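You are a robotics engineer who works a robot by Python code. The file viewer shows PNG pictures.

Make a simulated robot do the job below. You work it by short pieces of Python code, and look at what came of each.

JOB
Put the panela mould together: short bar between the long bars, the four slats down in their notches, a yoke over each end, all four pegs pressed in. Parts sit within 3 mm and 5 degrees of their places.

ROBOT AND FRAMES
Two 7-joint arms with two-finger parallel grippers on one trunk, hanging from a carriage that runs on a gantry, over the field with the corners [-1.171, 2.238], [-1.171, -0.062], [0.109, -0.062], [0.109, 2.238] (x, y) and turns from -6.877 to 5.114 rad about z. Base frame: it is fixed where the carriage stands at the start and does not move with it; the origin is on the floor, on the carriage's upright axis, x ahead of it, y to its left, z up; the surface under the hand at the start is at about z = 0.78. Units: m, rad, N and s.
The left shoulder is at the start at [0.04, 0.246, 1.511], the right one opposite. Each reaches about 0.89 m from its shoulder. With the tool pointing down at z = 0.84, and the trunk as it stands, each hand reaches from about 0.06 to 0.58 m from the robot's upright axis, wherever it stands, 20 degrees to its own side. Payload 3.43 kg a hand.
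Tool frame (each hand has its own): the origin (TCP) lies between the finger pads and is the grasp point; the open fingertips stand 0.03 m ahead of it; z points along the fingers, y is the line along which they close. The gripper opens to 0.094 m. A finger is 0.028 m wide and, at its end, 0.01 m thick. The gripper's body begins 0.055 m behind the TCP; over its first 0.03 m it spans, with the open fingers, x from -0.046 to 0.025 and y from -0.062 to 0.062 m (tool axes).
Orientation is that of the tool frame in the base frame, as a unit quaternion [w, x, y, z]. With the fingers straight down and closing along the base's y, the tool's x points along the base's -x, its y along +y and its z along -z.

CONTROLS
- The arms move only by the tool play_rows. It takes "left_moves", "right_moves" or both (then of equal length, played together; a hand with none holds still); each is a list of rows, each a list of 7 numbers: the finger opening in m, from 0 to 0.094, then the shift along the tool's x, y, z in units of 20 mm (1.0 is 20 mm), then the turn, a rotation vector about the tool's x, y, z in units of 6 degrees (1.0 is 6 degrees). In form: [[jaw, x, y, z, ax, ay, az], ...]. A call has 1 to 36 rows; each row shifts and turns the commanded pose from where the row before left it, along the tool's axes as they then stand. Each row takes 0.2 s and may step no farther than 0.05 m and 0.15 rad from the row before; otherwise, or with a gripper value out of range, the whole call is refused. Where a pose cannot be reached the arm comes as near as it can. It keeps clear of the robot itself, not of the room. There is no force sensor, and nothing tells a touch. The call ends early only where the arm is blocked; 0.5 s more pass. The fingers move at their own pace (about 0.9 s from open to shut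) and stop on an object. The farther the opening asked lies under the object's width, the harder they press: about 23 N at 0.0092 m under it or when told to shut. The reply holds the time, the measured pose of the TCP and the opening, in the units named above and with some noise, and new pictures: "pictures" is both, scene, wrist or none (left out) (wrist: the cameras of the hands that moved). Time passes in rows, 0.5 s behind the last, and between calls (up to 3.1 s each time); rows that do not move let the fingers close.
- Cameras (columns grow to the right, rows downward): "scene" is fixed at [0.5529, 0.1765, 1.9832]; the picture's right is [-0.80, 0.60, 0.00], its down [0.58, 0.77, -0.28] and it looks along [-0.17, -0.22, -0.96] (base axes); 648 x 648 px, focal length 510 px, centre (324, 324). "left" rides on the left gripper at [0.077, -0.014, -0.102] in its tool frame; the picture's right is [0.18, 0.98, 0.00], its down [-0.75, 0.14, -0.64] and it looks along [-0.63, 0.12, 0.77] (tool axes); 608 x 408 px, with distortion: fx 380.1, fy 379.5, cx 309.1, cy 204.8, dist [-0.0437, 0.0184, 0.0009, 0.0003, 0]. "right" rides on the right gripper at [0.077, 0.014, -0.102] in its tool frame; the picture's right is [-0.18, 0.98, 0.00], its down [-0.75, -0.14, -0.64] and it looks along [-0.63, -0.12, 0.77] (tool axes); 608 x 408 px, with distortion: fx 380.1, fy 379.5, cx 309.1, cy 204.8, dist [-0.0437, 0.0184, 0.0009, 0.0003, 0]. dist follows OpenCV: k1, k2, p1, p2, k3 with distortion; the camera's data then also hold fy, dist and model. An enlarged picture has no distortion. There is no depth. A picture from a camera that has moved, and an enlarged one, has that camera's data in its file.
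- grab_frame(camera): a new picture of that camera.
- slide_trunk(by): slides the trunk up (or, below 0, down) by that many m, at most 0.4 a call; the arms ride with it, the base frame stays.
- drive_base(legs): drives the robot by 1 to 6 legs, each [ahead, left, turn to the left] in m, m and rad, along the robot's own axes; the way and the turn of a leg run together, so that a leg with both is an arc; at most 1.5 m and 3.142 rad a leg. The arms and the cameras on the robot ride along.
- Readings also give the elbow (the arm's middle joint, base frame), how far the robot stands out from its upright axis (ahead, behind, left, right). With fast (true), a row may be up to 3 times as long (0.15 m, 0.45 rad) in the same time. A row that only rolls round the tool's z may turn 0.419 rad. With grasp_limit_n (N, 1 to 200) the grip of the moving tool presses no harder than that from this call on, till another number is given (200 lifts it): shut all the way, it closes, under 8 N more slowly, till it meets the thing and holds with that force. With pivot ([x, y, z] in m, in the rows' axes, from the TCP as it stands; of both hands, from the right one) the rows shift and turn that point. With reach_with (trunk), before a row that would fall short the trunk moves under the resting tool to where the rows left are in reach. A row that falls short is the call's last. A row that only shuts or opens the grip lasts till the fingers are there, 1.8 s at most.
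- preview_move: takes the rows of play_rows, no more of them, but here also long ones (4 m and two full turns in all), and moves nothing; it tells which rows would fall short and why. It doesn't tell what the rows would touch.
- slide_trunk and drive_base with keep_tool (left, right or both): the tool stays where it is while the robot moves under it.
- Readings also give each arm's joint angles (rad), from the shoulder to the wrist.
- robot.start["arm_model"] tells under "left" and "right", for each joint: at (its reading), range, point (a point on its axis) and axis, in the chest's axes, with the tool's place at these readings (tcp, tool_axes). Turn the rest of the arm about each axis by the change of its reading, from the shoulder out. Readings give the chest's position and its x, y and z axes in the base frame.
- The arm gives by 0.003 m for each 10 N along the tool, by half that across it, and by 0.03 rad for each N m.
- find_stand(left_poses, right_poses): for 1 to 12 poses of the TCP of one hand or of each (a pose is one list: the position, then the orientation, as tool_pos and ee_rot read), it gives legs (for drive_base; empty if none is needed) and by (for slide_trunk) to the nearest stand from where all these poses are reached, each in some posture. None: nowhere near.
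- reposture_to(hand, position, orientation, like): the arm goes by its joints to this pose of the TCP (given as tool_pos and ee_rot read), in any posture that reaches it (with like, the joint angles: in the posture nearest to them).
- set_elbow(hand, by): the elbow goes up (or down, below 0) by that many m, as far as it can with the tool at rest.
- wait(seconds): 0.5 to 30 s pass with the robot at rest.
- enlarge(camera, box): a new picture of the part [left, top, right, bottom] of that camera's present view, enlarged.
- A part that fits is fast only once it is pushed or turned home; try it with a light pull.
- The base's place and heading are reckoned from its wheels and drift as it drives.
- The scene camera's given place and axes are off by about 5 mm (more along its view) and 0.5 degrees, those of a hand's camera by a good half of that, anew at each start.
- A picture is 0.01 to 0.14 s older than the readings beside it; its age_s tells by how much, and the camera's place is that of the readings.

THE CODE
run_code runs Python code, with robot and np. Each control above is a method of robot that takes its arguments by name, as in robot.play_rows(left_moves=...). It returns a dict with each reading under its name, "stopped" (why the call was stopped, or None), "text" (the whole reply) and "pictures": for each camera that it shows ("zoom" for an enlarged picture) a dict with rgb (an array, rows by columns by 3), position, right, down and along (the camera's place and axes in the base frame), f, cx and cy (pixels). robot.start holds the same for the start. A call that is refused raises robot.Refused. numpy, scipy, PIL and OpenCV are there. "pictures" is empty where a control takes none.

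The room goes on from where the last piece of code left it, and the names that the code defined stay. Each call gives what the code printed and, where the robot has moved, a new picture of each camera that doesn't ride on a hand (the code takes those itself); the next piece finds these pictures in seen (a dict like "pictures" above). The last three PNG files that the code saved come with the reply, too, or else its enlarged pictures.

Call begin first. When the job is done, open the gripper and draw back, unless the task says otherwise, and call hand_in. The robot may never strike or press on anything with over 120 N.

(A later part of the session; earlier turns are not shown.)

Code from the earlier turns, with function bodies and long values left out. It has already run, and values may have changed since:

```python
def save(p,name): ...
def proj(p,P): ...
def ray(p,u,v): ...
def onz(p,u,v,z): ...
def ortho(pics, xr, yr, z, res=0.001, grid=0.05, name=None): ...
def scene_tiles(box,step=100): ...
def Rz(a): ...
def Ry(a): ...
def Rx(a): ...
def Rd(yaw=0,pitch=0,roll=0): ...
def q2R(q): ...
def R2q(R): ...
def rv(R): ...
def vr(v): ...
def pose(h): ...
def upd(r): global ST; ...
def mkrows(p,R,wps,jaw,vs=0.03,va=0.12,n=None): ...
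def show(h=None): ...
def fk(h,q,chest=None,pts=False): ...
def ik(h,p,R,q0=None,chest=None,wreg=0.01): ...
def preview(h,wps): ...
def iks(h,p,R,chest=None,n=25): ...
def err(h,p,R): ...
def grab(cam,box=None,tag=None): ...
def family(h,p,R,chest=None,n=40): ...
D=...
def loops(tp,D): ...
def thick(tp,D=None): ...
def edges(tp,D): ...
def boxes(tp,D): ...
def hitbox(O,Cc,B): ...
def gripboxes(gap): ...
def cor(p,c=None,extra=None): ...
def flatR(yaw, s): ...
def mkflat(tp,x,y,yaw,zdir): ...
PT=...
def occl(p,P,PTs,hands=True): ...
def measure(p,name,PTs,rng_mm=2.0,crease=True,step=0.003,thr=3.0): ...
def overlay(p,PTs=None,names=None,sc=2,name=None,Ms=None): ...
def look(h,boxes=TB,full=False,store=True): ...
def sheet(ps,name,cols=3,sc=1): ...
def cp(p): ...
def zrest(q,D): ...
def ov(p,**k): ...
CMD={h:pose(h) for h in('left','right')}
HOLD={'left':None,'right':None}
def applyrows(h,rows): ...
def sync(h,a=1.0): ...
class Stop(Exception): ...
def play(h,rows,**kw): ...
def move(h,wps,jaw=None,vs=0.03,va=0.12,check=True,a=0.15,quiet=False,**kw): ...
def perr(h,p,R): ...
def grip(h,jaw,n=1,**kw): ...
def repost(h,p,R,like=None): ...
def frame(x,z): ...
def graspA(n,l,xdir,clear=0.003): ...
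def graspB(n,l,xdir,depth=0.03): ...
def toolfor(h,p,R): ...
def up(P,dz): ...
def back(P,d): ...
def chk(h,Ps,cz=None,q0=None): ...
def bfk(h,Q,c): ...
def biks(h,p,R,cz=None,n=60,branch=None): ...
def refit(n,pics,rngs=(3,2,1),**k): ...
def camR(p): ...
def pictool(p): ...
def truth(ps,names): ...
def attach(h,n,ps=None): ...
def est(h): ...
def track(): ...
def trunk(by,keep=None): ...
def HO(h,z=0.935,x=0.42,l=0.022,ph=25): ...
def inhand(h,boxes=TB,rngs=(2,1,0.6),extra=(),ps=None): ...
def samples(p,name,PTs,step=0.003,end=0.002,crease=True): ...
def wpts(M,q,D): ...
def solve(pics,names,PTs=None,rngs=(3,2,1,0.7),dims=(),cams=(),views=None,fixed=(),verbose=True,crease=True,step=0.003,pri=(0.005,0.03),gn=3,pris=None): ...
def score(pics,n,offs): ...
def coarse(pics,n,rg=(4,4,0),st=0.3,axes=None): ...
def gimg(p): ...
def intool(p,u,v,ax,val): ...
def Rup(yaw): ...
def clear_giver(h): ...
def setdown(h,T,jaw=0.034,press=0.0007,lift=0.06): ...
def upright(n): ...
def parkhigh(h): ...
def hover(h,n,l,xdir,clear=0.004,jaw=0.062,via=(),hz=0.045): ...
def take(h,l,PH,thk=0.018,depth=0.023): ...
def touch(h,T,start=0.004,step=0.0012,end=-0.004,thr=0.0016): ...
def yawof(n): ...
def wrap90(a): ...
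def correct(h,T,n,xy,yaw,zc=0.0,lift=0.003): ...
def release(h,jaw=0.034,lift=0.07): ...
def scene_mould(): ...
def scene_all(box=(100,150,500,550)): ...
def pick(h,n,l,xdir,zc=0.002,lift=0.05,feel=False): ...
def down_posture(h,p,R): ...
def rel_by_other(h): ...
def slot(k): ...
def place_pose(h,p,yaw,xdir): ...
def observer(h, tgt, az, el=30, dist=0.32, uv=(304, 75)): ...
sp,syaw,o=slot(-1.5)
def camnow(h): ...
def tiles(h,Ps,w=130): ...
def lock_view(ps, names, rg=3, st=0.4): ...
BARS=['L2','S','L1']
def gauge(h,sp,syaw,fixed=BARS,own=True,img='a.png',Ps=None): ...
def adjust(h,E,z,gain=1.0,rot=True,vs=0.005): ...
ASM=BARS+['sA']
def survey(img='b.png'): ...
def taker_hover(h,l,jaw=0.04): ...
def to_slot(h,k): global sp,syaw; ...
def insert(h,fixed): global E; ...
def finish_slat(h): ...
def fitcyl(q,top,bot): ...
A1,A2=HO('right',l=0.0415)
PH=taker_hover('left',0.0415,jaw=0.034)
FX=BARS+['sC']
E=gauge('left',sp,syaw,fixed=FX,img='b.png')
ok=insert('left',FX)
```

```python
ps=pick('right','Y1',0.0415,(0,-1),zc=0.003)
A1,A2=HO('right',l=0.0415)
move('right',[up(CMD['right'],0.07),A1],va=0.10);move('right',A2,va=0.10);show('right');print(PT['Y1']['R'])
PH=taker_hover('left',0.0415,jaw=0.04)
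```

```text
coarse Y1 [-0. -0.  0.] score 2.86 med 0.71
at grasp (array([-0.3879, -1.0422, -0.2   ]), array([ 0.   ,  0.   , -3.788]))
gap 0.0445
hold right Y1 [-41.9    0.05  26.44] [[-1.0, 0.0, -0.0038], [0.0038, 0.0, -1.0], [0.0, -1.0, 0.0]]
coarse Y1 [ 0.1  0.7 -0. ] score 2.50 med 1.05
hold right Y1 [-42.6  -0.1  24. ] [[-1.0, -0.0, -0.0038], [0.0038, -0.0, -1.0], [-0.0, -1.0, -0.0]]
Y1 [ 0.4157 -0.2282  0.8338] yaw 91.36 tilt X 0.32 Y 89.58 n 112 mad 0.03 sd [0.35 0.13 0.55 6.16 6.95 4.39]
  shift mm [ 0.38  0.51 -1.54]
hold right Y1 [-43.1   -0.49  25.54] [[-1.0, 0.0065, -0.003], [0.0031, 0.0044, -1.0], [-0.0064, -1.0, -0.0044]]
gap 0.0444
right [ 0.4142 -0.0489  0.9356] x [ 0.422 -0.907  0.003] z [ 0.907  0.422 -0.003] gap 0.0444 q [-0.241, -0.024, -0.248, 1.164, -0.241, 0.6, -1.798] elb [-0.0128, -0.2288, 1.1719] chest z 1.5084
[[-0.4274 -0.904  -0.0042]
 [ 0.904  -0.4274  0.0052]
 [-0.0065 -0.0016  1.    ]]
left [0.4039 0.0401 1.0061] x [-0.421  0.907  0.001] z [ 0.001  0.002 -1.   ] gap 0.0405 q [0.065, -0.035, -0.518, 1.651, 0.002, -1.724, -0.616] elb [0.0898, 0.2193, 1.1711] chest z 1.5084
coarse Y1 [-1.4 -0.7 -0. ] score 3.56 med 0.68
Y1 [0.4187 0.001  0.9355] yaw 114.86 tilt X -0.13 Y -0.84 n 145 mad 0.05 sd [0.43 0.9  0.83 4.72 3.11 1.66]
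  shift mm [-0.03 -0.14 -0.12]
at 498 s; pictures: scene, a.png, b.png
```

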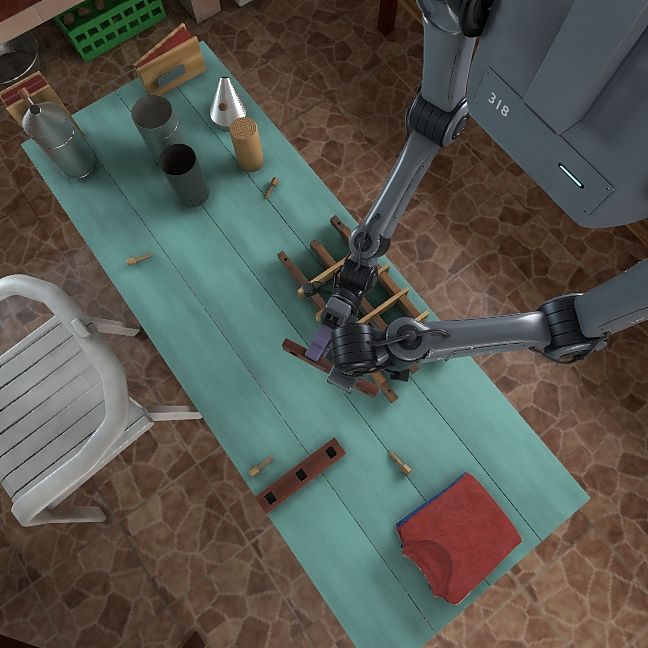

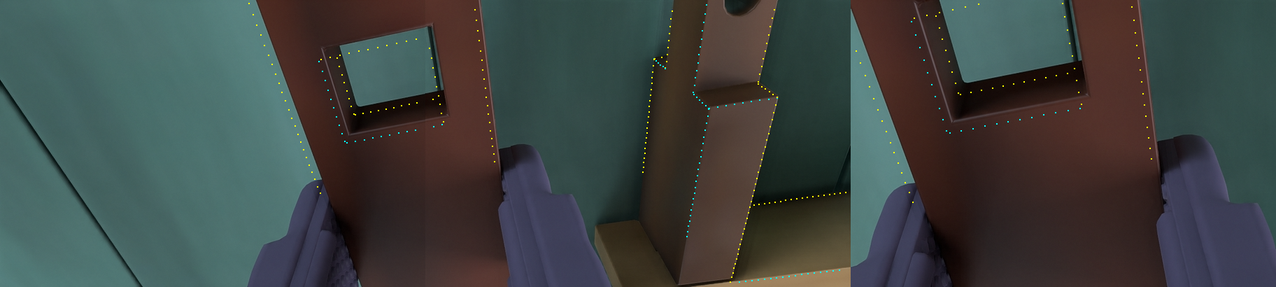

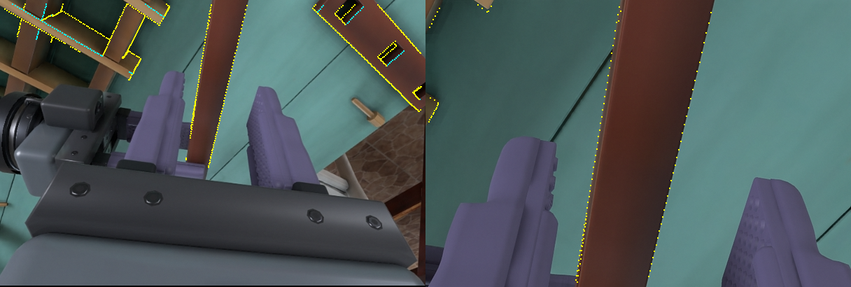

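```python
take('left',0.0415,PH,thk=0.018,depth=0.022);pr=rel_by_other('left')
def endpose(s,l=None):
    l=D['bL']/2+0.009 if l is None else l
    P=np.array([PT[n]['p']+PT[n]['R'][:,0]*np.sign(PT[n]['R'][1,0])*s*l for n in('L2','S','L1')])
    o=P[:,0]-np.array([-1,0,1])*D['sp'];d=P[2]-P[0]
    return np.array([(o.max()+o.min())/2,P[:,1].mean(),P[1,2]]),np.degrees(np.arctan2(d[1],d[0])),o
def to_end(h):
    global sp,syaw,fin
    g='right' if h=='left' else 'left';s=1 if g=='left' else -1
    fin,syaw,o=endpose(-s);sp,_,o2=endpose(-s,D['bL']/2+0.048+0.009+0.008);print(fin,sp,syaw,o,o2)
    O=observer(g,fin+[0,0,0.015],90*s,el=40,dist=0.345)
    p,R=CMD[g];move(g,[(p-R[:,2]*0.02+[0,0,0.01],R),([0.32,s*0.22,0.97],R),([0.27,s*0.22,0.99],O[1])],jaw=0.094);show(g)
    T=place_pose(h,sp,syaw,(-1,0))
    move(h,[(np.array([0.30,sp[1],0.95]),Rd(30*s)),up(T,0.09),up(T,0.012)]);show(h)
    move(g,O);show(g);return T
T=to_end('left')
FX=BARS+['sD']
def gy(h,**k):return gauge(h,sp,syaw,fixed=FX,Ps=[[sp[0]+k_*0.083,(PT[HOLD[h][0]]['p'][1]*2+fin[1])/3,0.81] for k_ in(-1,0,1)],**k)
E=gy('left')
```

```text
(array([-0.3626, -0.0175,  0.3457]), array([ 3.3528, -0.0771,  0.8041]))
gap 0.0178
hold left Y1 [-41.66  -0.47  30.4 ] [[1.0, -0.002, 0.0047], [-0.002, -1.0, 0.0004], [0.0047, -0.0004, -1.0]]
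gap 0.0178
coarse Y1 [ 3.   0.7 -0.6] score 3.18 med 1.00
Y1 [0.4216 0.0013 0.9347] yaw 115.03 tilt X -0.03 Y -0.84 n 213 mad 0.04 sd [0.23 0.29 0.1  4.65 9.32 5.37]
  shift mm [-0.62 -0.69 -0.13]
rel by other cam [-42.6155   2.1492  31.1145] [[1.0, -0.0021, 0.004], [-0.0021, -1.0, 0.0021], [0.004, -0.0021, -1.0]]
[0.2454 0.0902 0.8   ] [0.2455 0.1462 0.8   ] -0.15515807586449581 [0.2454 0.2455 0.2454] [0.2455 0.2456 0.2454]
right [ 0.2689 -0.2206  0.99  ] x [-0.002 -0.871 -0.491] z [-0.08   0.49  -0.868] gap 0.0938 q [-0.164, 0.684, -0.204, 1.873, -1.426, -0.435, 0.216] elb [0.025, -0.4554, 1.2383] chest z 1.5069
left [0.2033 0.1476 0.8411] x [-1.     0.006  0.008] z [-0.008  0.    -1.   ] gap 0.0178 q [-0.51, 0.01, -0.347, 1.677, 0.405, -1.168, -0.07] elb [-0.0994, 0.2376, 1.1976] chest z 1.5067
right [ 0.2503 -0.0574  0.9865] x [ 0.    -0.872 -0.49 ] z [-0.082  0.488 -0.869] gap 0.0938 q [0.044, 0.538, -0.689, 1.911, -1.223, -0.665, 0.457] elb [0.0774, -0.4028, 1.2069] chest z 1.5067
view right [ 0.7 -0.7 -0.2  0.3 -1.2  1.1] score 1.92
view left [ 0.3  0.5 -1.   0.5  0.4 -0.3] score 1.51
coarse Y1 [ 1.5 -0.  -2.4] score 2.58 med 0.74
offset mm [2.   1.51 8.93] yaw err -0.30 pitch -0.03 roll -0.60
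at 512 s; pictures: scene, a.png
```

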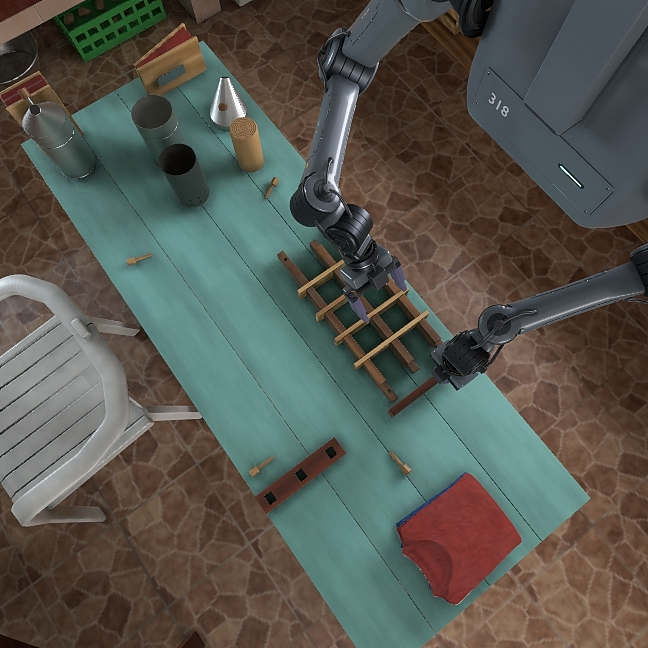

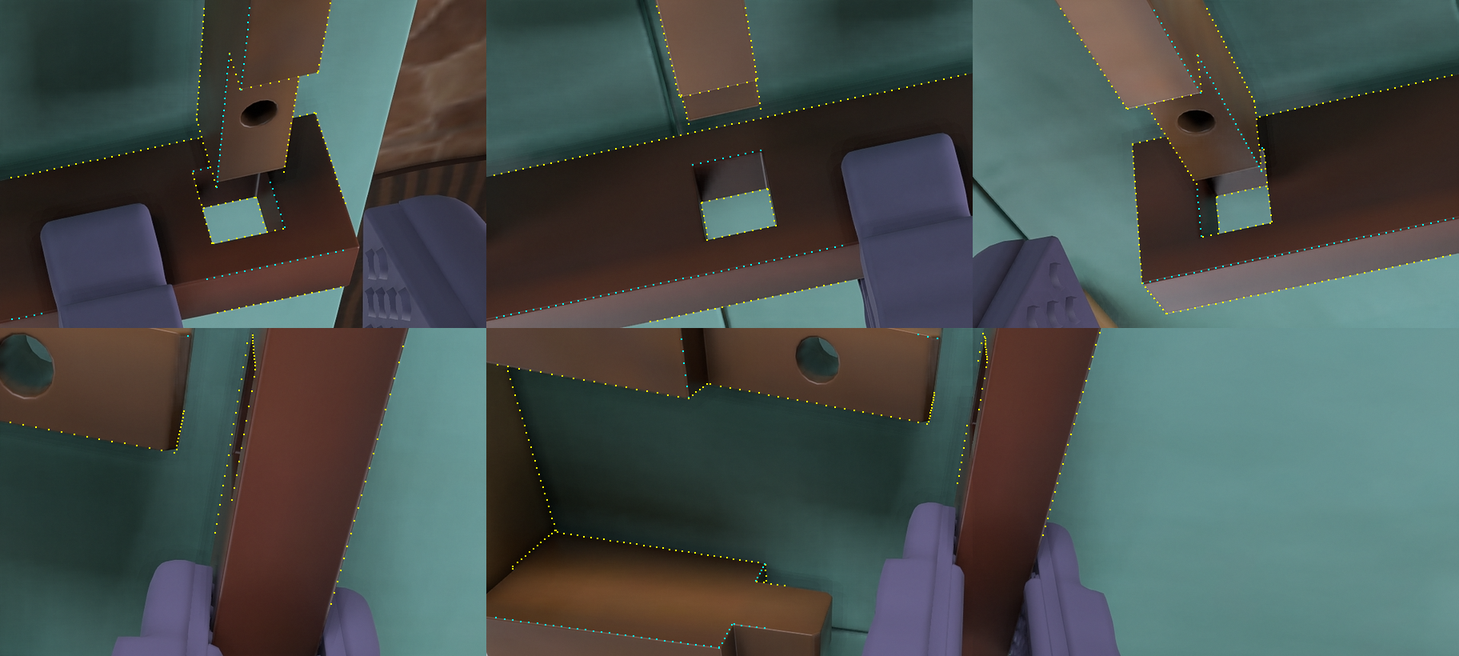

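```python
def along(gap,s):
    # yoke centre for a given distance of its inner face from the shoulders
    return endpose(s,D['bL']/2+0.009+gap)[0]
def retarget(new):
    global sp,E
    E=(E[0]-(new-sp),)+E[1:];sp=new
adjust('left',E,0.002,gain=0.8);E=gy('left')
retarget(along(0.051,1));adjust('left',E,0.0002,gain=0.8,rot=True);E=gy('left')
```

```text
read-cmd (array([ 0.16  ,  0.5526, -0.0481]), array([1.5721, 1.8818, 0.7854]))
view right [ 0.6 -0.7 -0.5  0.4 -1.5  0.9] score 1.93
view left [ 0.8  1.3  0.2 -0.3  0.2 -1.1] score 1.65
coarse Y1 [ 1.2  0.  -2.1] score 2.49 med 0.79
offset mm [0.7  0.81 1.7 ] yaw err 0.05 pitch 0.21 roll 0.11
read-cmd (array([ 0.5398,  1.72  , -0.1785]), array([ 3.1221, -1.1128,  1.5299]))
view right [ 0.6 -0.8 -0.4  0.3 -1.4  0.7] score 1.99
view left [ 1.4 -0.2 -0.2 -0.4  0.2 -1.2] score 1.61
coarse Y1 [ 1.2  0.  -2.1] score 2.46 med 0.81
offset mm [0.83 1.54 1.13] yaw err 0.11 pitch 0.23 roll 0.10
at 514 s; pictures: scene, a.png
```

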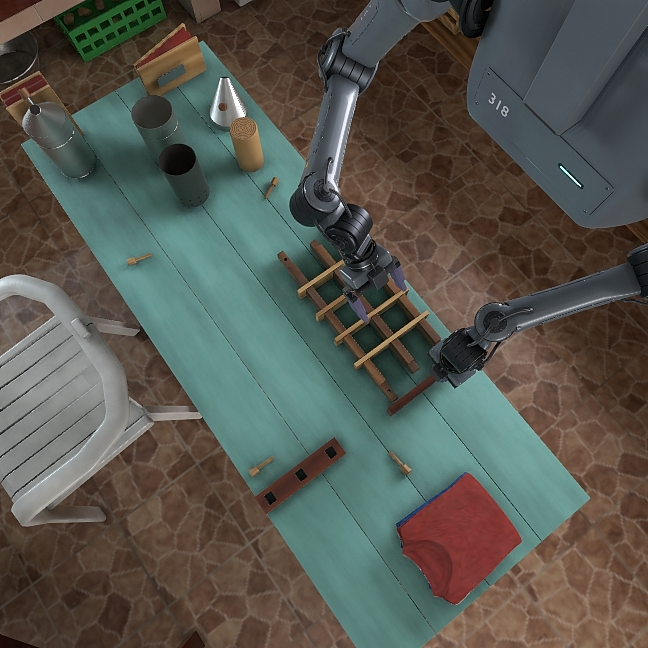

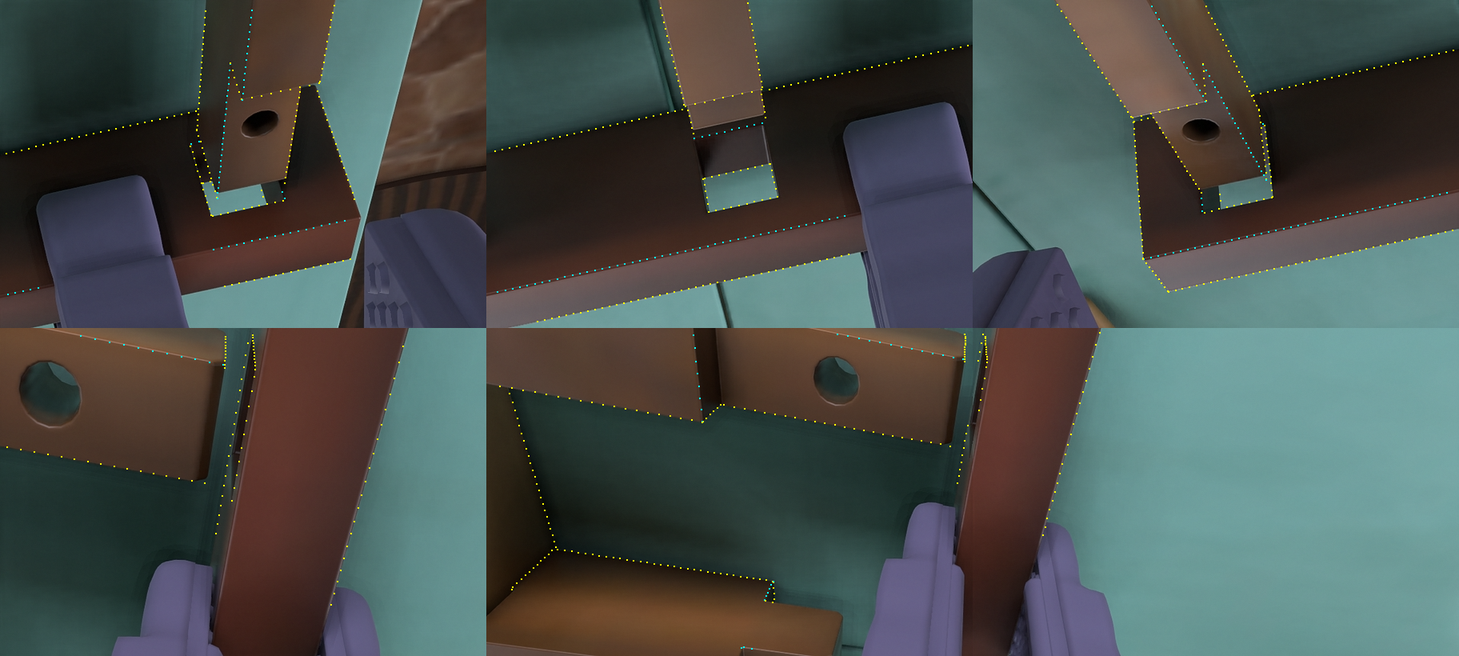

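```python
for i in range(4):
    adjust('left',E,0.0002,gain=0.8,rot=False);E=gy('left')
    if abs(E[0][0])<0.00035 and E[0][2]<0.0007:break
```

```text
read-cmd (array([-0.5971,  1.1556,  1.3509]), array([ 1.1221, -1.1133,  1.533 ]))
view right [ 0.7 -0.8 -0.5  0.4 -1.4  0.9] score 1.91
view left [ 0.9  0.   1.  -0.4  1.2 -0.1] score 1.51
coarse Y1 [ 1.2  0.  -1.8] score 2.50 med 0.84
offset mm [-0.36  0.31  0.55] yaw err 0.11 pitch 0.22 roll -0.03
read-cmd (array([0.5146, 0.7997, 0.1974]), array([ 1.1221, -1.1133,  1.533 ]))
view right [ 0.6 -0.8 -0.6  0.3 -1.6  0.9] score 2.00
view left [ 1.2 -1.  -0.9  0.8 -1.  -0.8] score 1.52
coarse Y1 [ 1.2  0.  -2.1] score 2.58 med 0.80
offset mm [ 0.1  -0.57  0.02] yaw err 0.10 pitch 0.21 roll 0.06
at 515 s; pictures: scene, a.png
```

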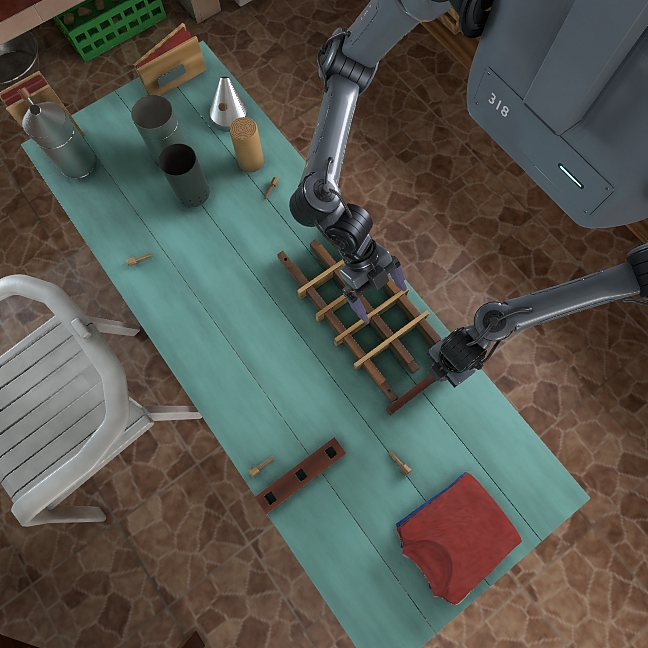

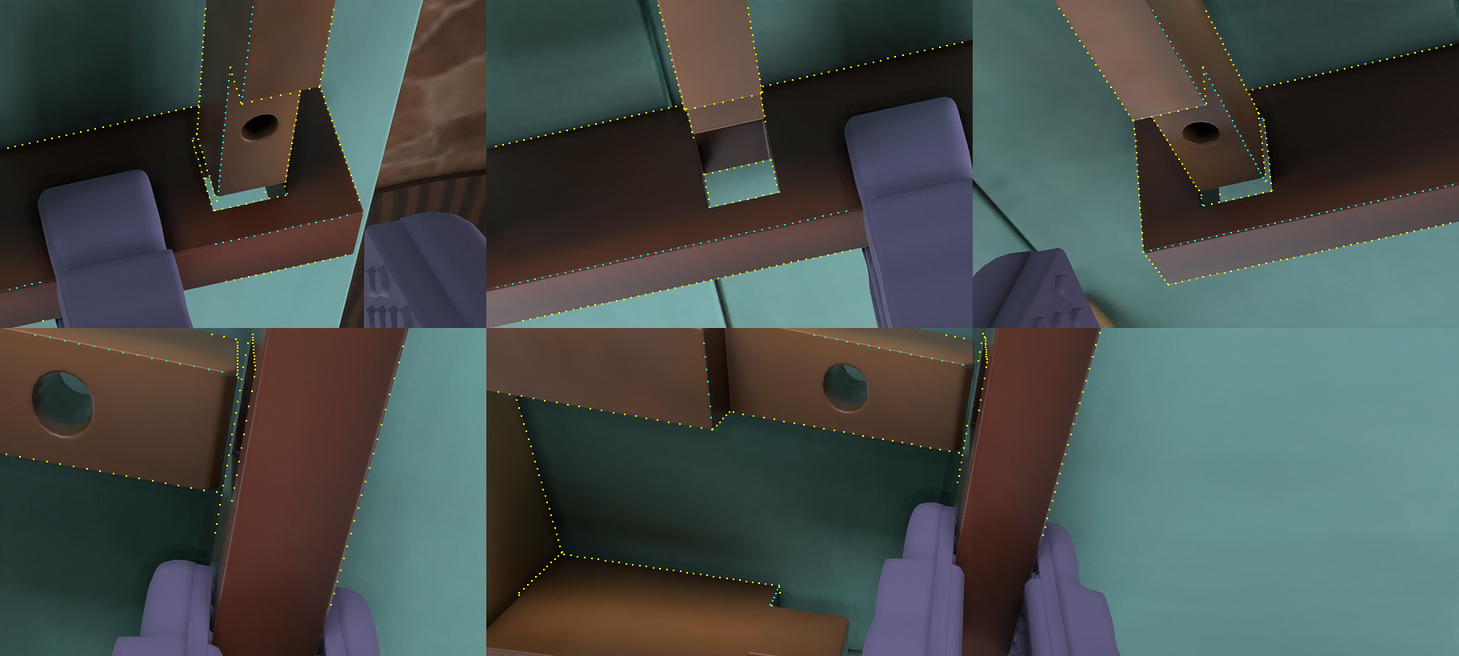

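```python
def slide(h,gap,s,gx=0.5):
    global E
    retarget(along(gap,s));e=E[0].copy();n=HOLD[h][0];p,R=CMD[h]
    move(h,(p-np.array([e[0]*gx,e[1],(e[2]-0.0003)*0.5]),R),vs=0.002,a=0,check=False,quiet=True);print('read-cmd',perr(h,*CMD[h]));E=gy(h)
    return abs(E[0][1])<0.0016
print(slide('left',0.043,1,gx=0.0))
```

```text
read-cmd (array([1.4146, 1.8268, 0.8583]), array([3.1211, 2.8871, 1.5437]))
view right [ 0.7 -0.7 -0.4  0.4 -1.8  0.8] score 1.94
view left [-0.5 -0.5  1.  -0.8 -0.3 -0.6] score 1.54
coarse Y1 [ 1.2  0.  -2.1] score 2.47 med 0.79
offset mm [-0.32  0.17 -0.53] yaw err 0.09 pitch 0.01 roll 0.29
True
at 516 s; pictures: scene, a.png
```

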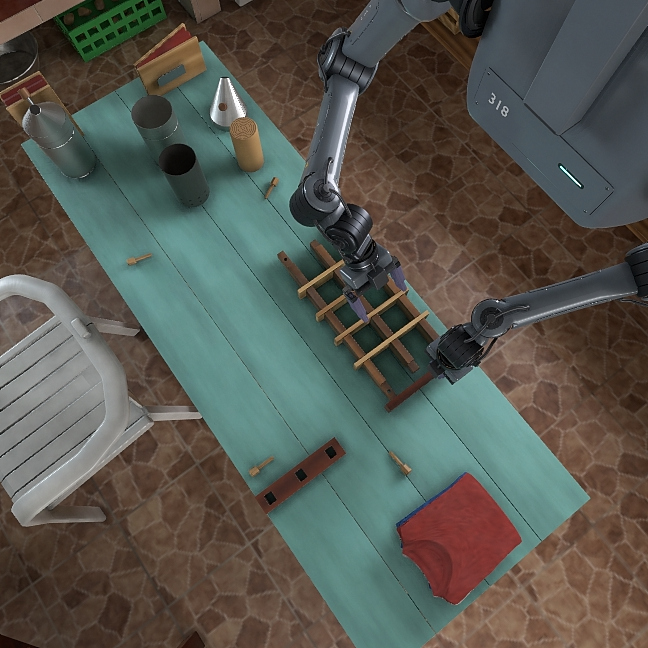

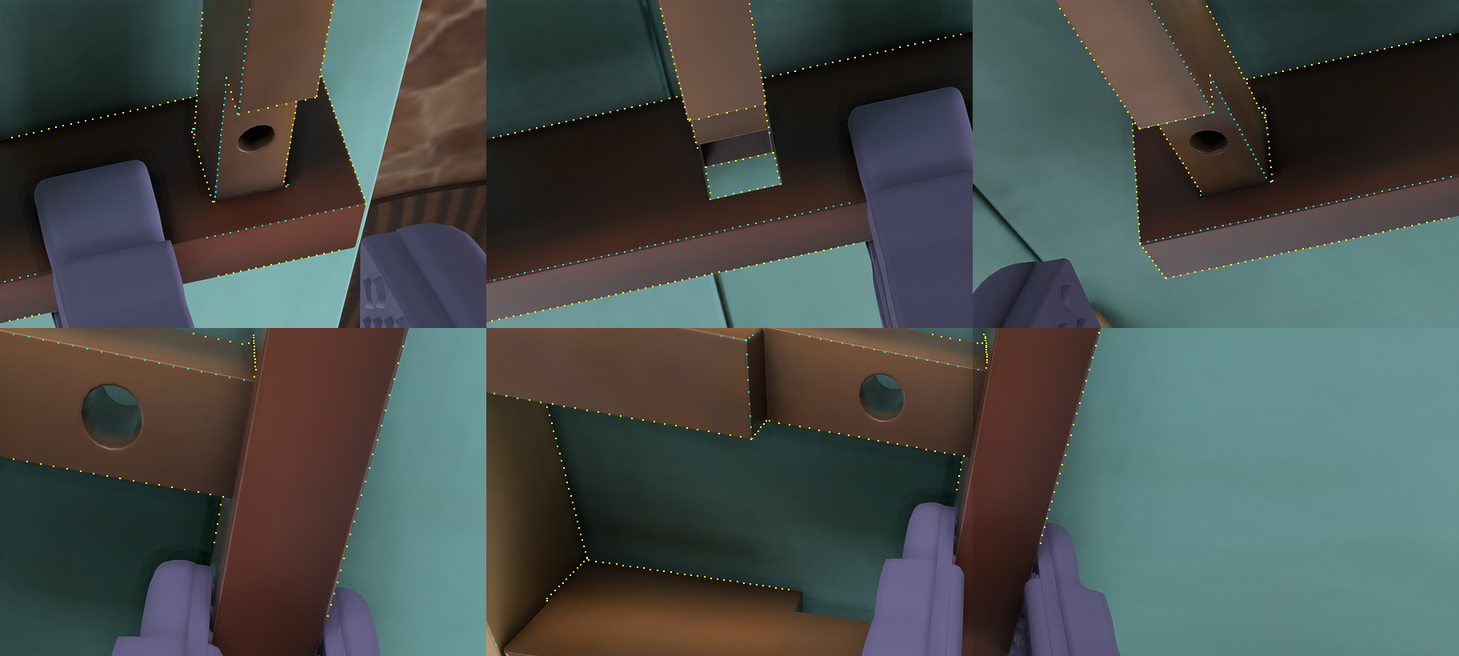

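```python
for gp in(0.027,0.019,0.004):
    ok=slide('left',gp,1)
    if not ok:break
print(ok,gp)
if ok:slide('left',-0.0008,1)
```

```text
read-cmd (array([-0.0254,  0.5001, -0.358 ]), array([ 1.1181,  2.8935, -0.4532]))
view right [ 1.1 -0.9 -0.3  0.1 -2.9 -0.5] score 1.96
view left [ 0.3  0.4  0.3  0.9 -0.6  0.5] score 1.65
coarse Y1 [ 1.2  0.  -1.8] score 2.36 med 0.86
offset mm [ 0.23 -0.88 -0.43] yaw err 0.11 pitch 0.07 roll 0.80
read-cmd (array([-0.199 ,  0.4171, -0.7212]), array([3.1206, 4.887 , 1.5505]))
view right [ 1.5 -1.  -0.6  0.1 -3.  -3.8] score 1.82
view left [ 0.5 -1.3  0.9 -2.2 -0.1 -0.9] score 1.66
coarse Y1 [ 1.5  0.  -1.8] score 2.33 med 0.80
offset mm [-0.07  0.75  0.28] yaw err -0.01 pitch 0.01 roll 0.79
read-cmd (array([ 0.7837, -1.0346, -0.2303]), array([3.1211, 2.8871, 1.5437]))
view right [ 1.9 -0.7 -0.9 -0.4 -3.7 -3.6] score 1.77
view left [ 1.  -1.5  1.1 -2.5 -1.1 -0.2] score 1.73
coarse Y1 [ 1.5  0.  -2.1] score 2.14 med 0.79
offset mm [ 0.14 -0.38  0.28] yaw err -0.11 pitch 0.12 roll 0.82
True 0.004
read-cmd (array([0.1579, 2.287 , 0.2577]), array([3.1242, 2.8802, 3.5436]))
view right [ 1.7 -1.  -0.9 -0.3 -2.7 -4.8] score 1.84
view left [ 0.8 -0.9  0.5 -3.  -0.1 -2. ] score 1.75
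coarse Y1 [ 1.5  0.  -2.4] score 2.07 med 0.71
offset mm [0.3  1.01 0.2 ] yaw err 0.06 pitch -0.06 roll 0.88
at 523 s; pictures: scene, a.png
```

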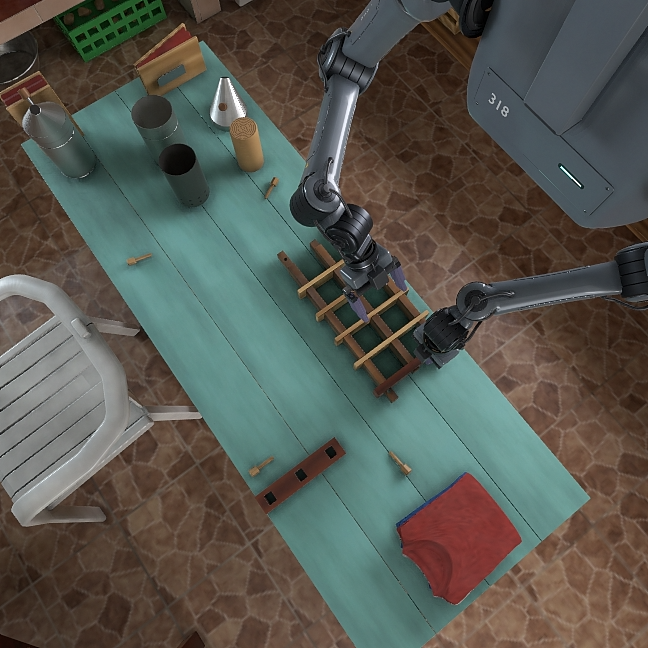

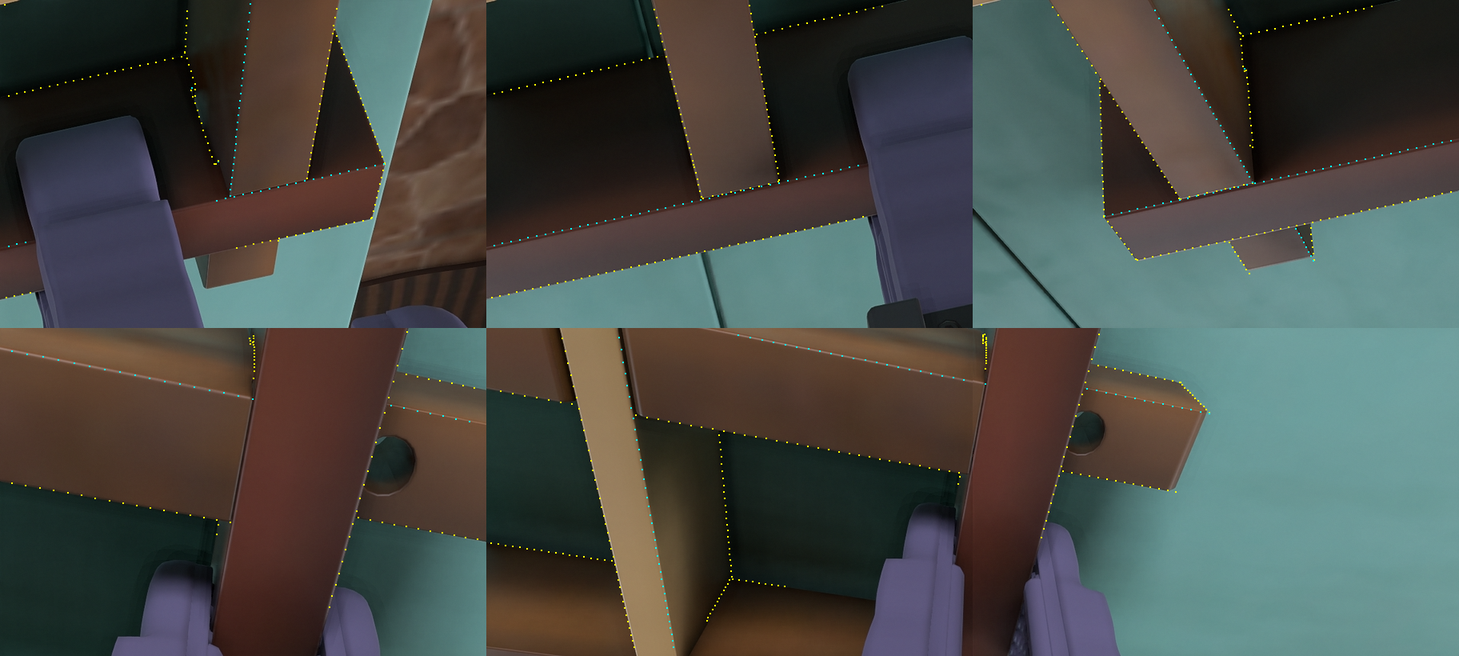

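```python
def finish_yoke(h):
    global sp
    sp=fin.copy();g='right' if h=='left' else 'left';s=1 if g=='left' else -1;n=HOLD[h][0]
    release(h,jaw=0.032,lift=0.08);PT[n].update(p=sp.copy(),R=Rz(syaw),mode='up');ASM.append(n)
    move(g,[([0.28,s*max(0.15,s*CMD[g][0][1]+0.03),0.99],CMD[g][1]),([0.38,s*0.34,0.97],Rd(-110*s))]);show(g)
    move(h,[([0.30,-s*0.30,0.95],Rd(20*s)),([0.40,-s*0.35,0.97],Rd(65*s))]);show(h)
    survey()
finish_yoke('left')
down_posture('right',[0.40,-0.33,0.97],Rd(65))
parkhigh('right')
move('left',([0.50,0.18,0.99],Rd(-30)))
trunk(-0.11)
hover('left','Y2',0.0415,(-1,0),clear=0.005,hz=0.05,jaw=0.06)
```

```text
right [ 0.3799 -0.342   0.97  ] x [ 0.344 -0.939 -0.004] z [-0.006  0.002 -1.   ] gap 0.0938 q [0.421, 0.911, -0.843, 1.616, -1.278, -0.604, 0.01] elb [0.1498, -0.4995, 1.3131] chest z 1.5088
left [0.4007 0.3495 0.9701] x [-0.424  0.906  0.002] z [-0.004  0.    -1.   ] gap 0.0326 q [-0.044, -0.021, 0.309, 1.684, -0.119, -1.642, -1.325] elb [0.0562, 0.2489, 1.1668] chest z 1.5088
L2 [ 0.162 -0.102  0.8  ] yaw 89.96  n 635 mad 0.05 sd [0.04 0.14 0.3 ]
S [ 0.2448 -0.1019  0.8   ] yaw 89.90  n 728 mad 0.08 sd [0.04 0.17 0.33]
L1 [ 0.3278 -0.1017  0.8   ] yaw 89.98  n 449 mad 0.11 sd [0.05 0.2  0.34]
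sA [ 0.2445 -0.2141  0.8   ] yaw 0.02  n 386 mad 0.06 sd [0.15 0.05 0.95]
sB [ 0.2447 -0.1392  0.8   ] yaw -0.02  n 452 mad 0.05 sd [0.12 0.05 0.75]
sC [ 0.245 -0.064  0.8  ] yaw 0.12  n 410 mad 0.06 sd [0.16 0.05 0.79]
sD [0.245  0.0109 0.8   ] yaw 0.07  n 449 mad 0.06 sd [0.27 0.05 0.79]
Y1 [0.2454 0.09   0.8   ] yaw 0.17  n 277 mad 0.05 sd [0.18 0.05 0.71]
like (0.37, array([-0.07, -0.02,  0.24,  1.7 , -0.04, -1.63, -1.33]), array([ 0.05, -0.25,  1.17]))
right [ 0.3996 -0.3296  0.9707] x [-0.423 -0.906 -0.003] z [ 0.001  0.003 -1.   ] gap 0.0938 q [-0.068, -0.023, 0.246, 1.709, -0.059, -1.639, -1.323] elb [0.048, -0.2467, 1.1688] chest z 1.5083
left read-cmd [0.858 0.172 2.181]
right read-cmd [0.772 0.079 2.086]
trunk [-0.0001, -0.0004, 1.3974] 
left [0.5572 0.1307 0.8636] x [-1.     0.006 -0.004] z [ 0.004  0.002 -1.   ] gap 0.0597 q [0.449, -0.154, -0.223, 1.031, 0.534, -1.487, -0.269] elb [0.2121, 0.1872, 1.1115] chest z 1.3973
coarse Y2 [-1.2  0.6  0. ] score 3.07 med 0.93
Y2 [0.599  0.1326 0.7865] yaw 179.48  n 198 mad 0.09 sd [0.13 0.07 1.48]
  shift mm [0.13 0.   0.  ]
at 544 s; pictures: scene, b.png, a.png
```

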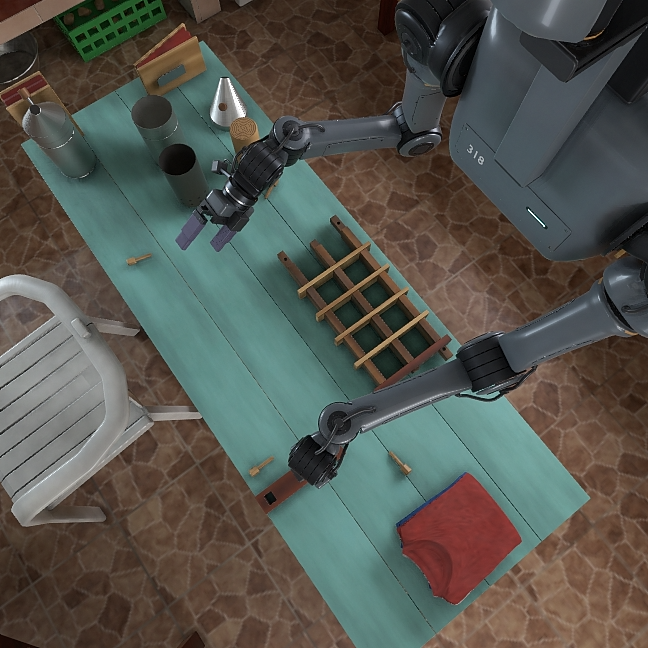

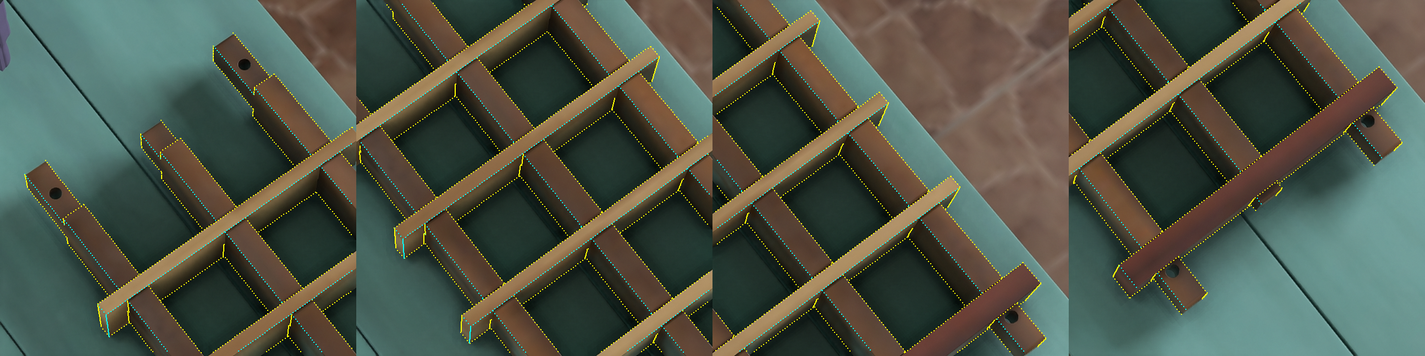

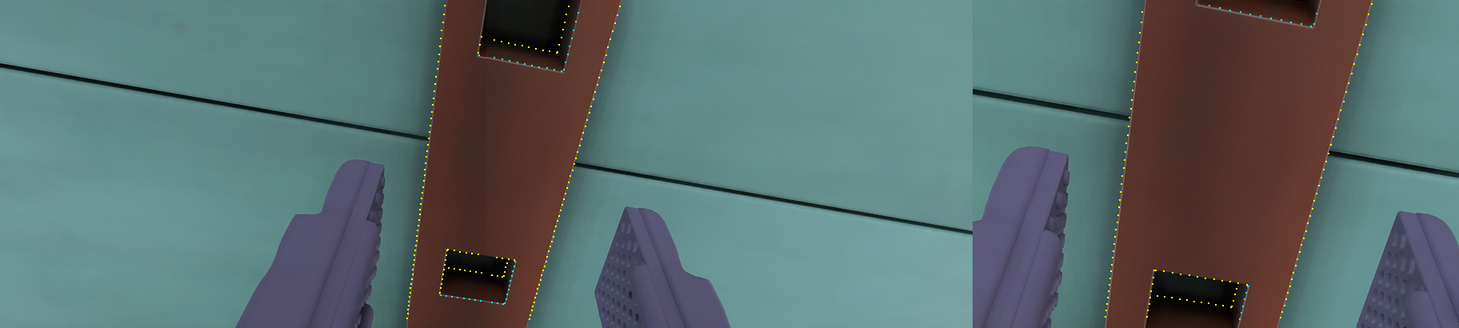

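```python
ps=pick('left','Y2',0.0415,(-1,0),zc=0.003)
trunk(0.11)
A1,A2=HO('left',l=0.0415)
move('left',[([0.48,0.09,0.94],Rd(-60)),A1],va=0.10);move('left',A2,va=0.10);show('left');print(PT['Y2']['R'])
PH=taker_hover('right',0.0415,jaw=0.04)
```

```text
coarse Y2 [ 1.5 -0.6  0. ] score 2.90 med 0.72
at grasp (array([-0.7048,  1.7053, -0.2   ]), array([ 2.    , -0.0091,  1.1366]))
gap 0.0446
hold left Y2 [-43.22  -1.9   28.47] [[1.0, 0.0, -0.0011], [0.0011, 0.002, 1.0], [0.0, -1.0, 0.002]]
coarse Y2 [-1.9 -0.5  0. ] score 1.93 med 1.15
hold left Y2 [-41.32  -0.5   24.  ] [[1.0, 0.0, -0.0011], [0.0011, 0.002, 1.0], [0.0, -1.0, 0.002]]
Y2 [0.5981 0.1329 0.8334] yaw 179.36 tilt X -0.38 Y 89.58 n 112 mad 0.03 sd [0.13 0.37 0.55 7.48 5.94 4.66]
  shift mm [ 0.6   0.51 -3.07]
hold left Y2 [-41.91   0.02  27.07] [[1.0, 0.007, -0.0039], [0.0039, -0.0018, 1.0], [0.007, -1.0, -0.0018]]
gap 0.0446
left read-cmd [0.4585 0.291  1.723 ]
right read-cmd [ 0.4632 -0.2526 -2.1484]
trunk [0.0008, 0.0001, 1.5075] 
left [0.4156 0.0481 0.9347] x [ 0.428  0.904 -0.   ] z [ 0.904 -0.428 -0.005] gap 0.0446 q [-0.091, 0.202, -0.831, 1.136, 0.482, 0.557, -1.225] elb [0.0313, 0.2921, 1.1699] chest z 1.5073
[[ 0.4346 -0.9006  0.0013]
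 [ 0.9006  0.4346 -0.0048]
 [ 0.0037  0.0033  1.    ]]
right [ 0.4041 -0.0393  1.0062] x [-0.434 -0.901  0.   ] z [ 0.004 -0.002 -1.   ] gap 0.04 q [0.056, -0.093, -0.382, 1.632, -0.443, -1.731, -0.295] elb [0.0882, -0.205, 1.1716] chest z 1.5073
coarse Y2 [-0.6  0.3 -0. ] score 3.53 med 0.84
Y2 [ 0.4216 -0.0013  0.9344] yaw 64.65 tilt X 0.23 Y -0.17 n 145 mad 0.03 sd [0.43 0.86 0.74 4.65 2.97 1.56]
  shift mm [-0.07  0.04 -0.38]
at 563 s; pictures: scene, a.png, b.png
```

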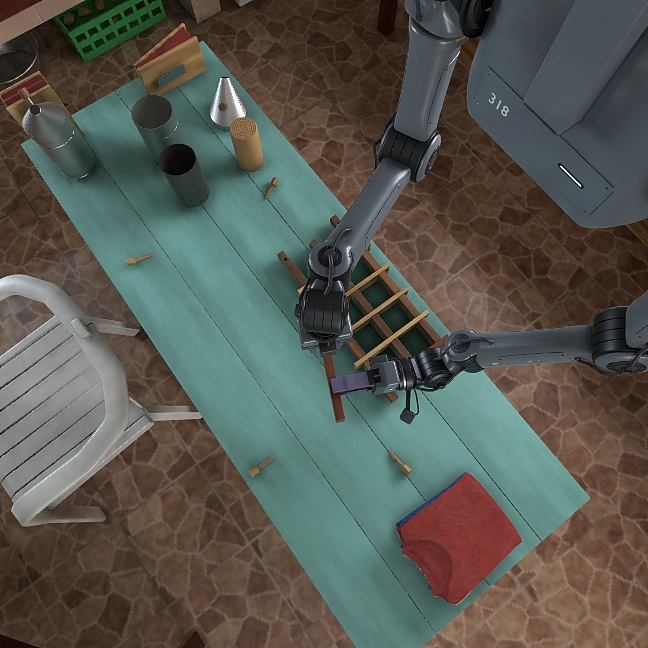

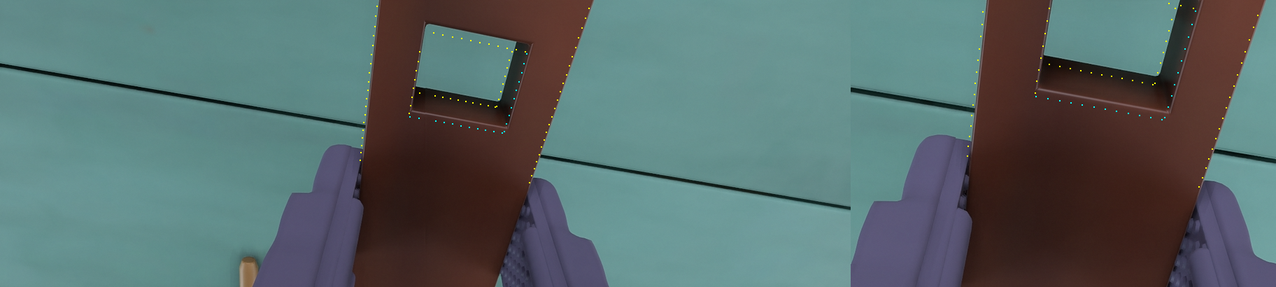

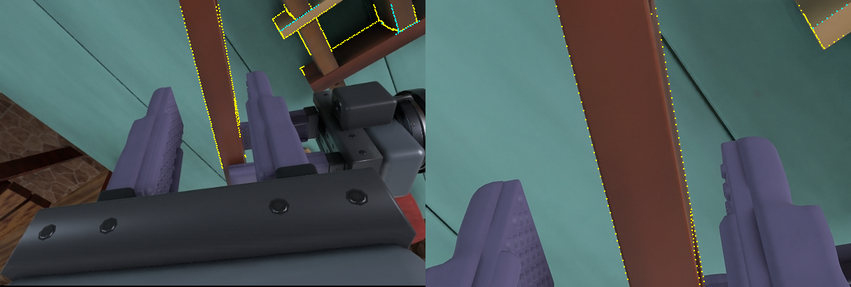

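```python
take('right',0.0415,PH,thk=0.018,depth=0.022);pr=rel_by_other('right')
T=to_end('right')
FX=BARS+['sA']
E=gy('right')
assert np.abs(E[0][:2]).max()<0.004 and abs(E[0][2]-0.012)<0.005
adjust('right',E,0.002,gain=0.8);E=gy('right')
retarget(along(0.051,-1));adjust('right',E,0.0005,gain=0.7,rot=True);E=gy('right')
for i in range(4):
    if abs(E[0][0])<0.0003 and E[0][2]<0.0007:break
    adjust('right',E,0.0002,gain=0.7,rot=False);E=gy('right')
```

```text
(array([ 0.3183, -1.3967, -1.4092]), array([-2.9936,  1.5996,  3.2513]))
gap 0.0175
hold right Y2 [-42.08  -0.1   29.81] [[-1.0, -0.006, 0.004], [-0.006, 1.0, 0.003], [-0.004, 0.0029, -1.0]]
gap 0.0174
coarse Y2 [3.5 0.3 0.6] score 2.94 med 1.25
Y2 [ 0.4263 -0.0024  0.9344] yaw 63.98 tilt X 0.37 Y -0.02 n 221 mad 0.09 sd [0.28 0.34 0.09 4.71 9.17 6.41]
  shift mm [ 1.05 -1.27 -0.32]
rel by other cam [-43.1616  -4.4996  29.5199] [[-0.9999, -0.0122, 0.0091], [-0.0122, 0.9999, -0.0002], [-0.0091, -0.0003, -1.0]]
[ 0.2446 -0.2934  0.8   ] [ 0.2446 -0.3494  0.8   ] 0.12682939746746424 [0.2449 0.2444 0.2448] [0.2448 0.2443 0.2447]
left [0.2698 0.2207 0.9911] x [ 0.003  0.874 -0.486] z [-0.063 -0.485 -0.872] gap 0.0941 q [0.024, 0.984, -0.646, 1.937, -1.063, -0.265, 0.335] elb [0.0699, 0.5186, 1.3069] chest z 1.5073
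right [ 0.202  -0.3511  0.8406] x [-1.    -0.002  0.002] z [-0.002 -0.002 -1.   ] gap 0.0174 q [-0.504, -0.023, 0.368, 1.663, -0.393, -1.155, 0.023] elb [-0.0992, -0.2481, 1.1973] chest z 1.5071
left [ 0.2533 -0.1454  0.9847] x [ 0.004  0.873 -0.488] z [-0.062 -0.486 -0.872] gap 0.0941 q [0.279, 0.113, -1.061, 1.578, -0.997, -0.871, 0.524] elb [0.1469, 0.2546, 1.1848] chest z 1.507
view left [-0.5 -0.8 -0.8  1.3 -1.5 -0.5] score 1.79
view right [-0.2 -0.5 -0.2 -0.8 -1.   0.7] score 1.55
coarse Y2 [ 0.9  0.  -0.6] score 2.58 med 0.81
offset mm [ 0.91 -0.9   8.5 ] yaw err 0.04 pitch -0.07 roll 0.18
read-cmd (array([ 1.0968, -0.746 , -0.6293]), array([-3.3782, -3.1688,  2.3444]))
view left [-0.4 -1.  -1.2  1.7 -1.2 -0.4] score 1.78
view right [ 0.4 -0.6 -0.4 -1.9  0.9  0.2] score 1.53
coarse Y2 [ 0.9 -0.  -0.6] score 2.54 med 0.90
offset mm [-0.21 -0.03  2.84] yaw err 0.01 pitch 0.23 roll -0.18
read-cmd (array([ 1.2659, -0.5095, -1.2139]), array([-5.552 , -5.9829,  2.4641]))
view left [-0.4 -1.  -1.3  1.7 -1.1 -0.4] score 1.73
view right [ 1.3 -1.6  0.1 -0.   0.2  0.8] score 1.62
coarse Y2 [ 0.9  0.  -0.6] score 2.52 med 0.93
offset mm [ 0.3  -0.47  0.92] yaw err 0.04 pitch 0.23 roll -0.17
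read-cmd (array([-0.3243, -1.8354, -0.4889]), array([-5.552 , -5.9829,  2.4641]))
view left [-0.3 -1.  -1.2  1.7 -1.1 -0.4] score 1.77
view right [ 1.1 -0.6  0.8 -0.5  0.   1.2] score 1.60
coarse Y2 [ 0.9 -0.  -0.6] score 2.64 med 0.92
offset mm [-0.48 -1.32  0.19] yaw err 0.00 pitch 0.24 roll -0.23
read-cmd (array([-0.9579, -0.3586, -0.9985]), array([-5.5515, -3.9824,  4.4636]))
view left [-0.4 -1.1 -1.2  1.7 -1.3 -0.3] score 1.82
view right [ 0.9 -2.2 -0.8 -1.5  1.  -0.6] score 1.52
coarse Y2 [ 0.9 -0.  -0.6] score 2.69 med 0.90
offset mm [-0.17 -0.13 -0.22] yaw err 0.05 pitch 0.08 roll -0.23
at 583 s; pictures: scene, a.png
```

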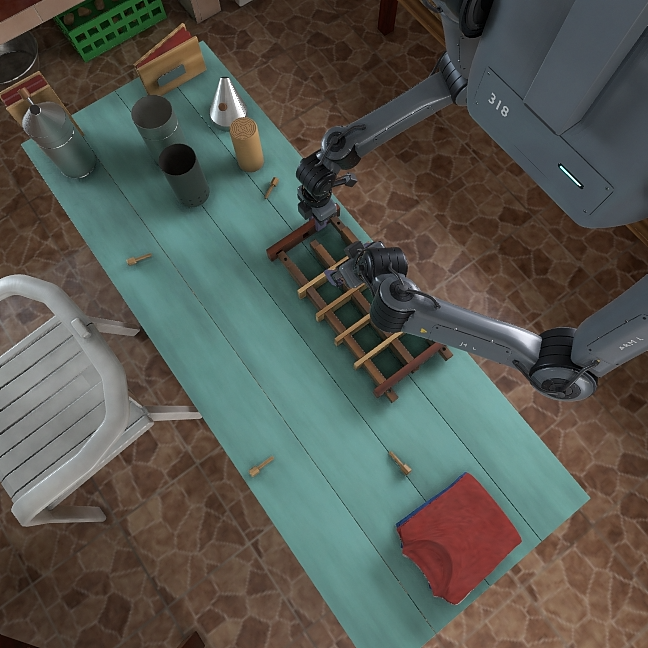

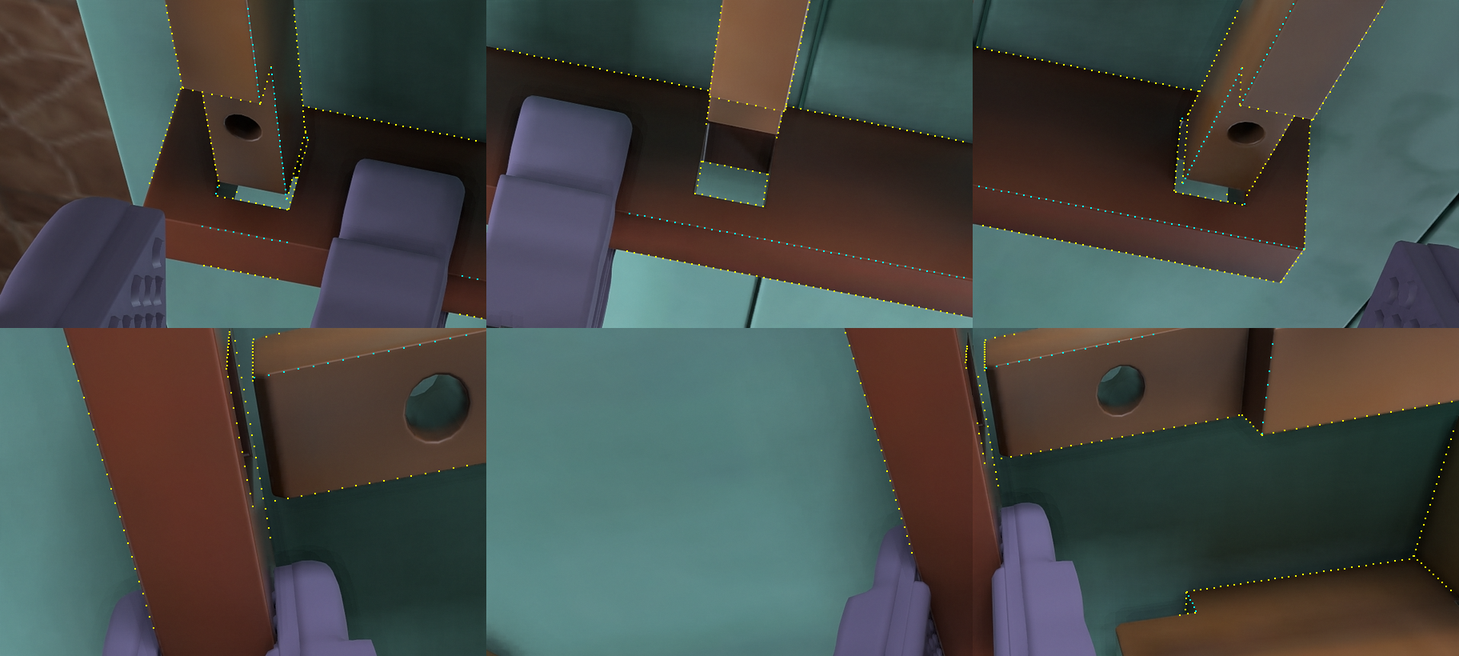

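```python
for gp in(0.043,0.027,0.019,0.004):
    ok=slide('right',gp,-1)
    if not ok:break
print(ok,gp)
if ok:slide('right',-0.001,-1)
```

```text
read-cmd (array([ 0.2519, -3.0878, -0.9603]), array([-7.5594, -3.9857, -3.5343]))
view left [-0.5 -1.1 -1.1  1.7 -1.4  1. ] score 1.81
view right [ 0.3 -0.3 -0.3 -1.6  0.5  1.4] score 1.56
coarse Y2 [ 0.6 -0.  -0.3] score 2.54 med 0.91
offset mm [ 0.11 -1.96  0.1 ] yaw err -0.29 pitch 0.06 roll -0.36
False 0.043
at 584 s; pictures: scene, a.png
```

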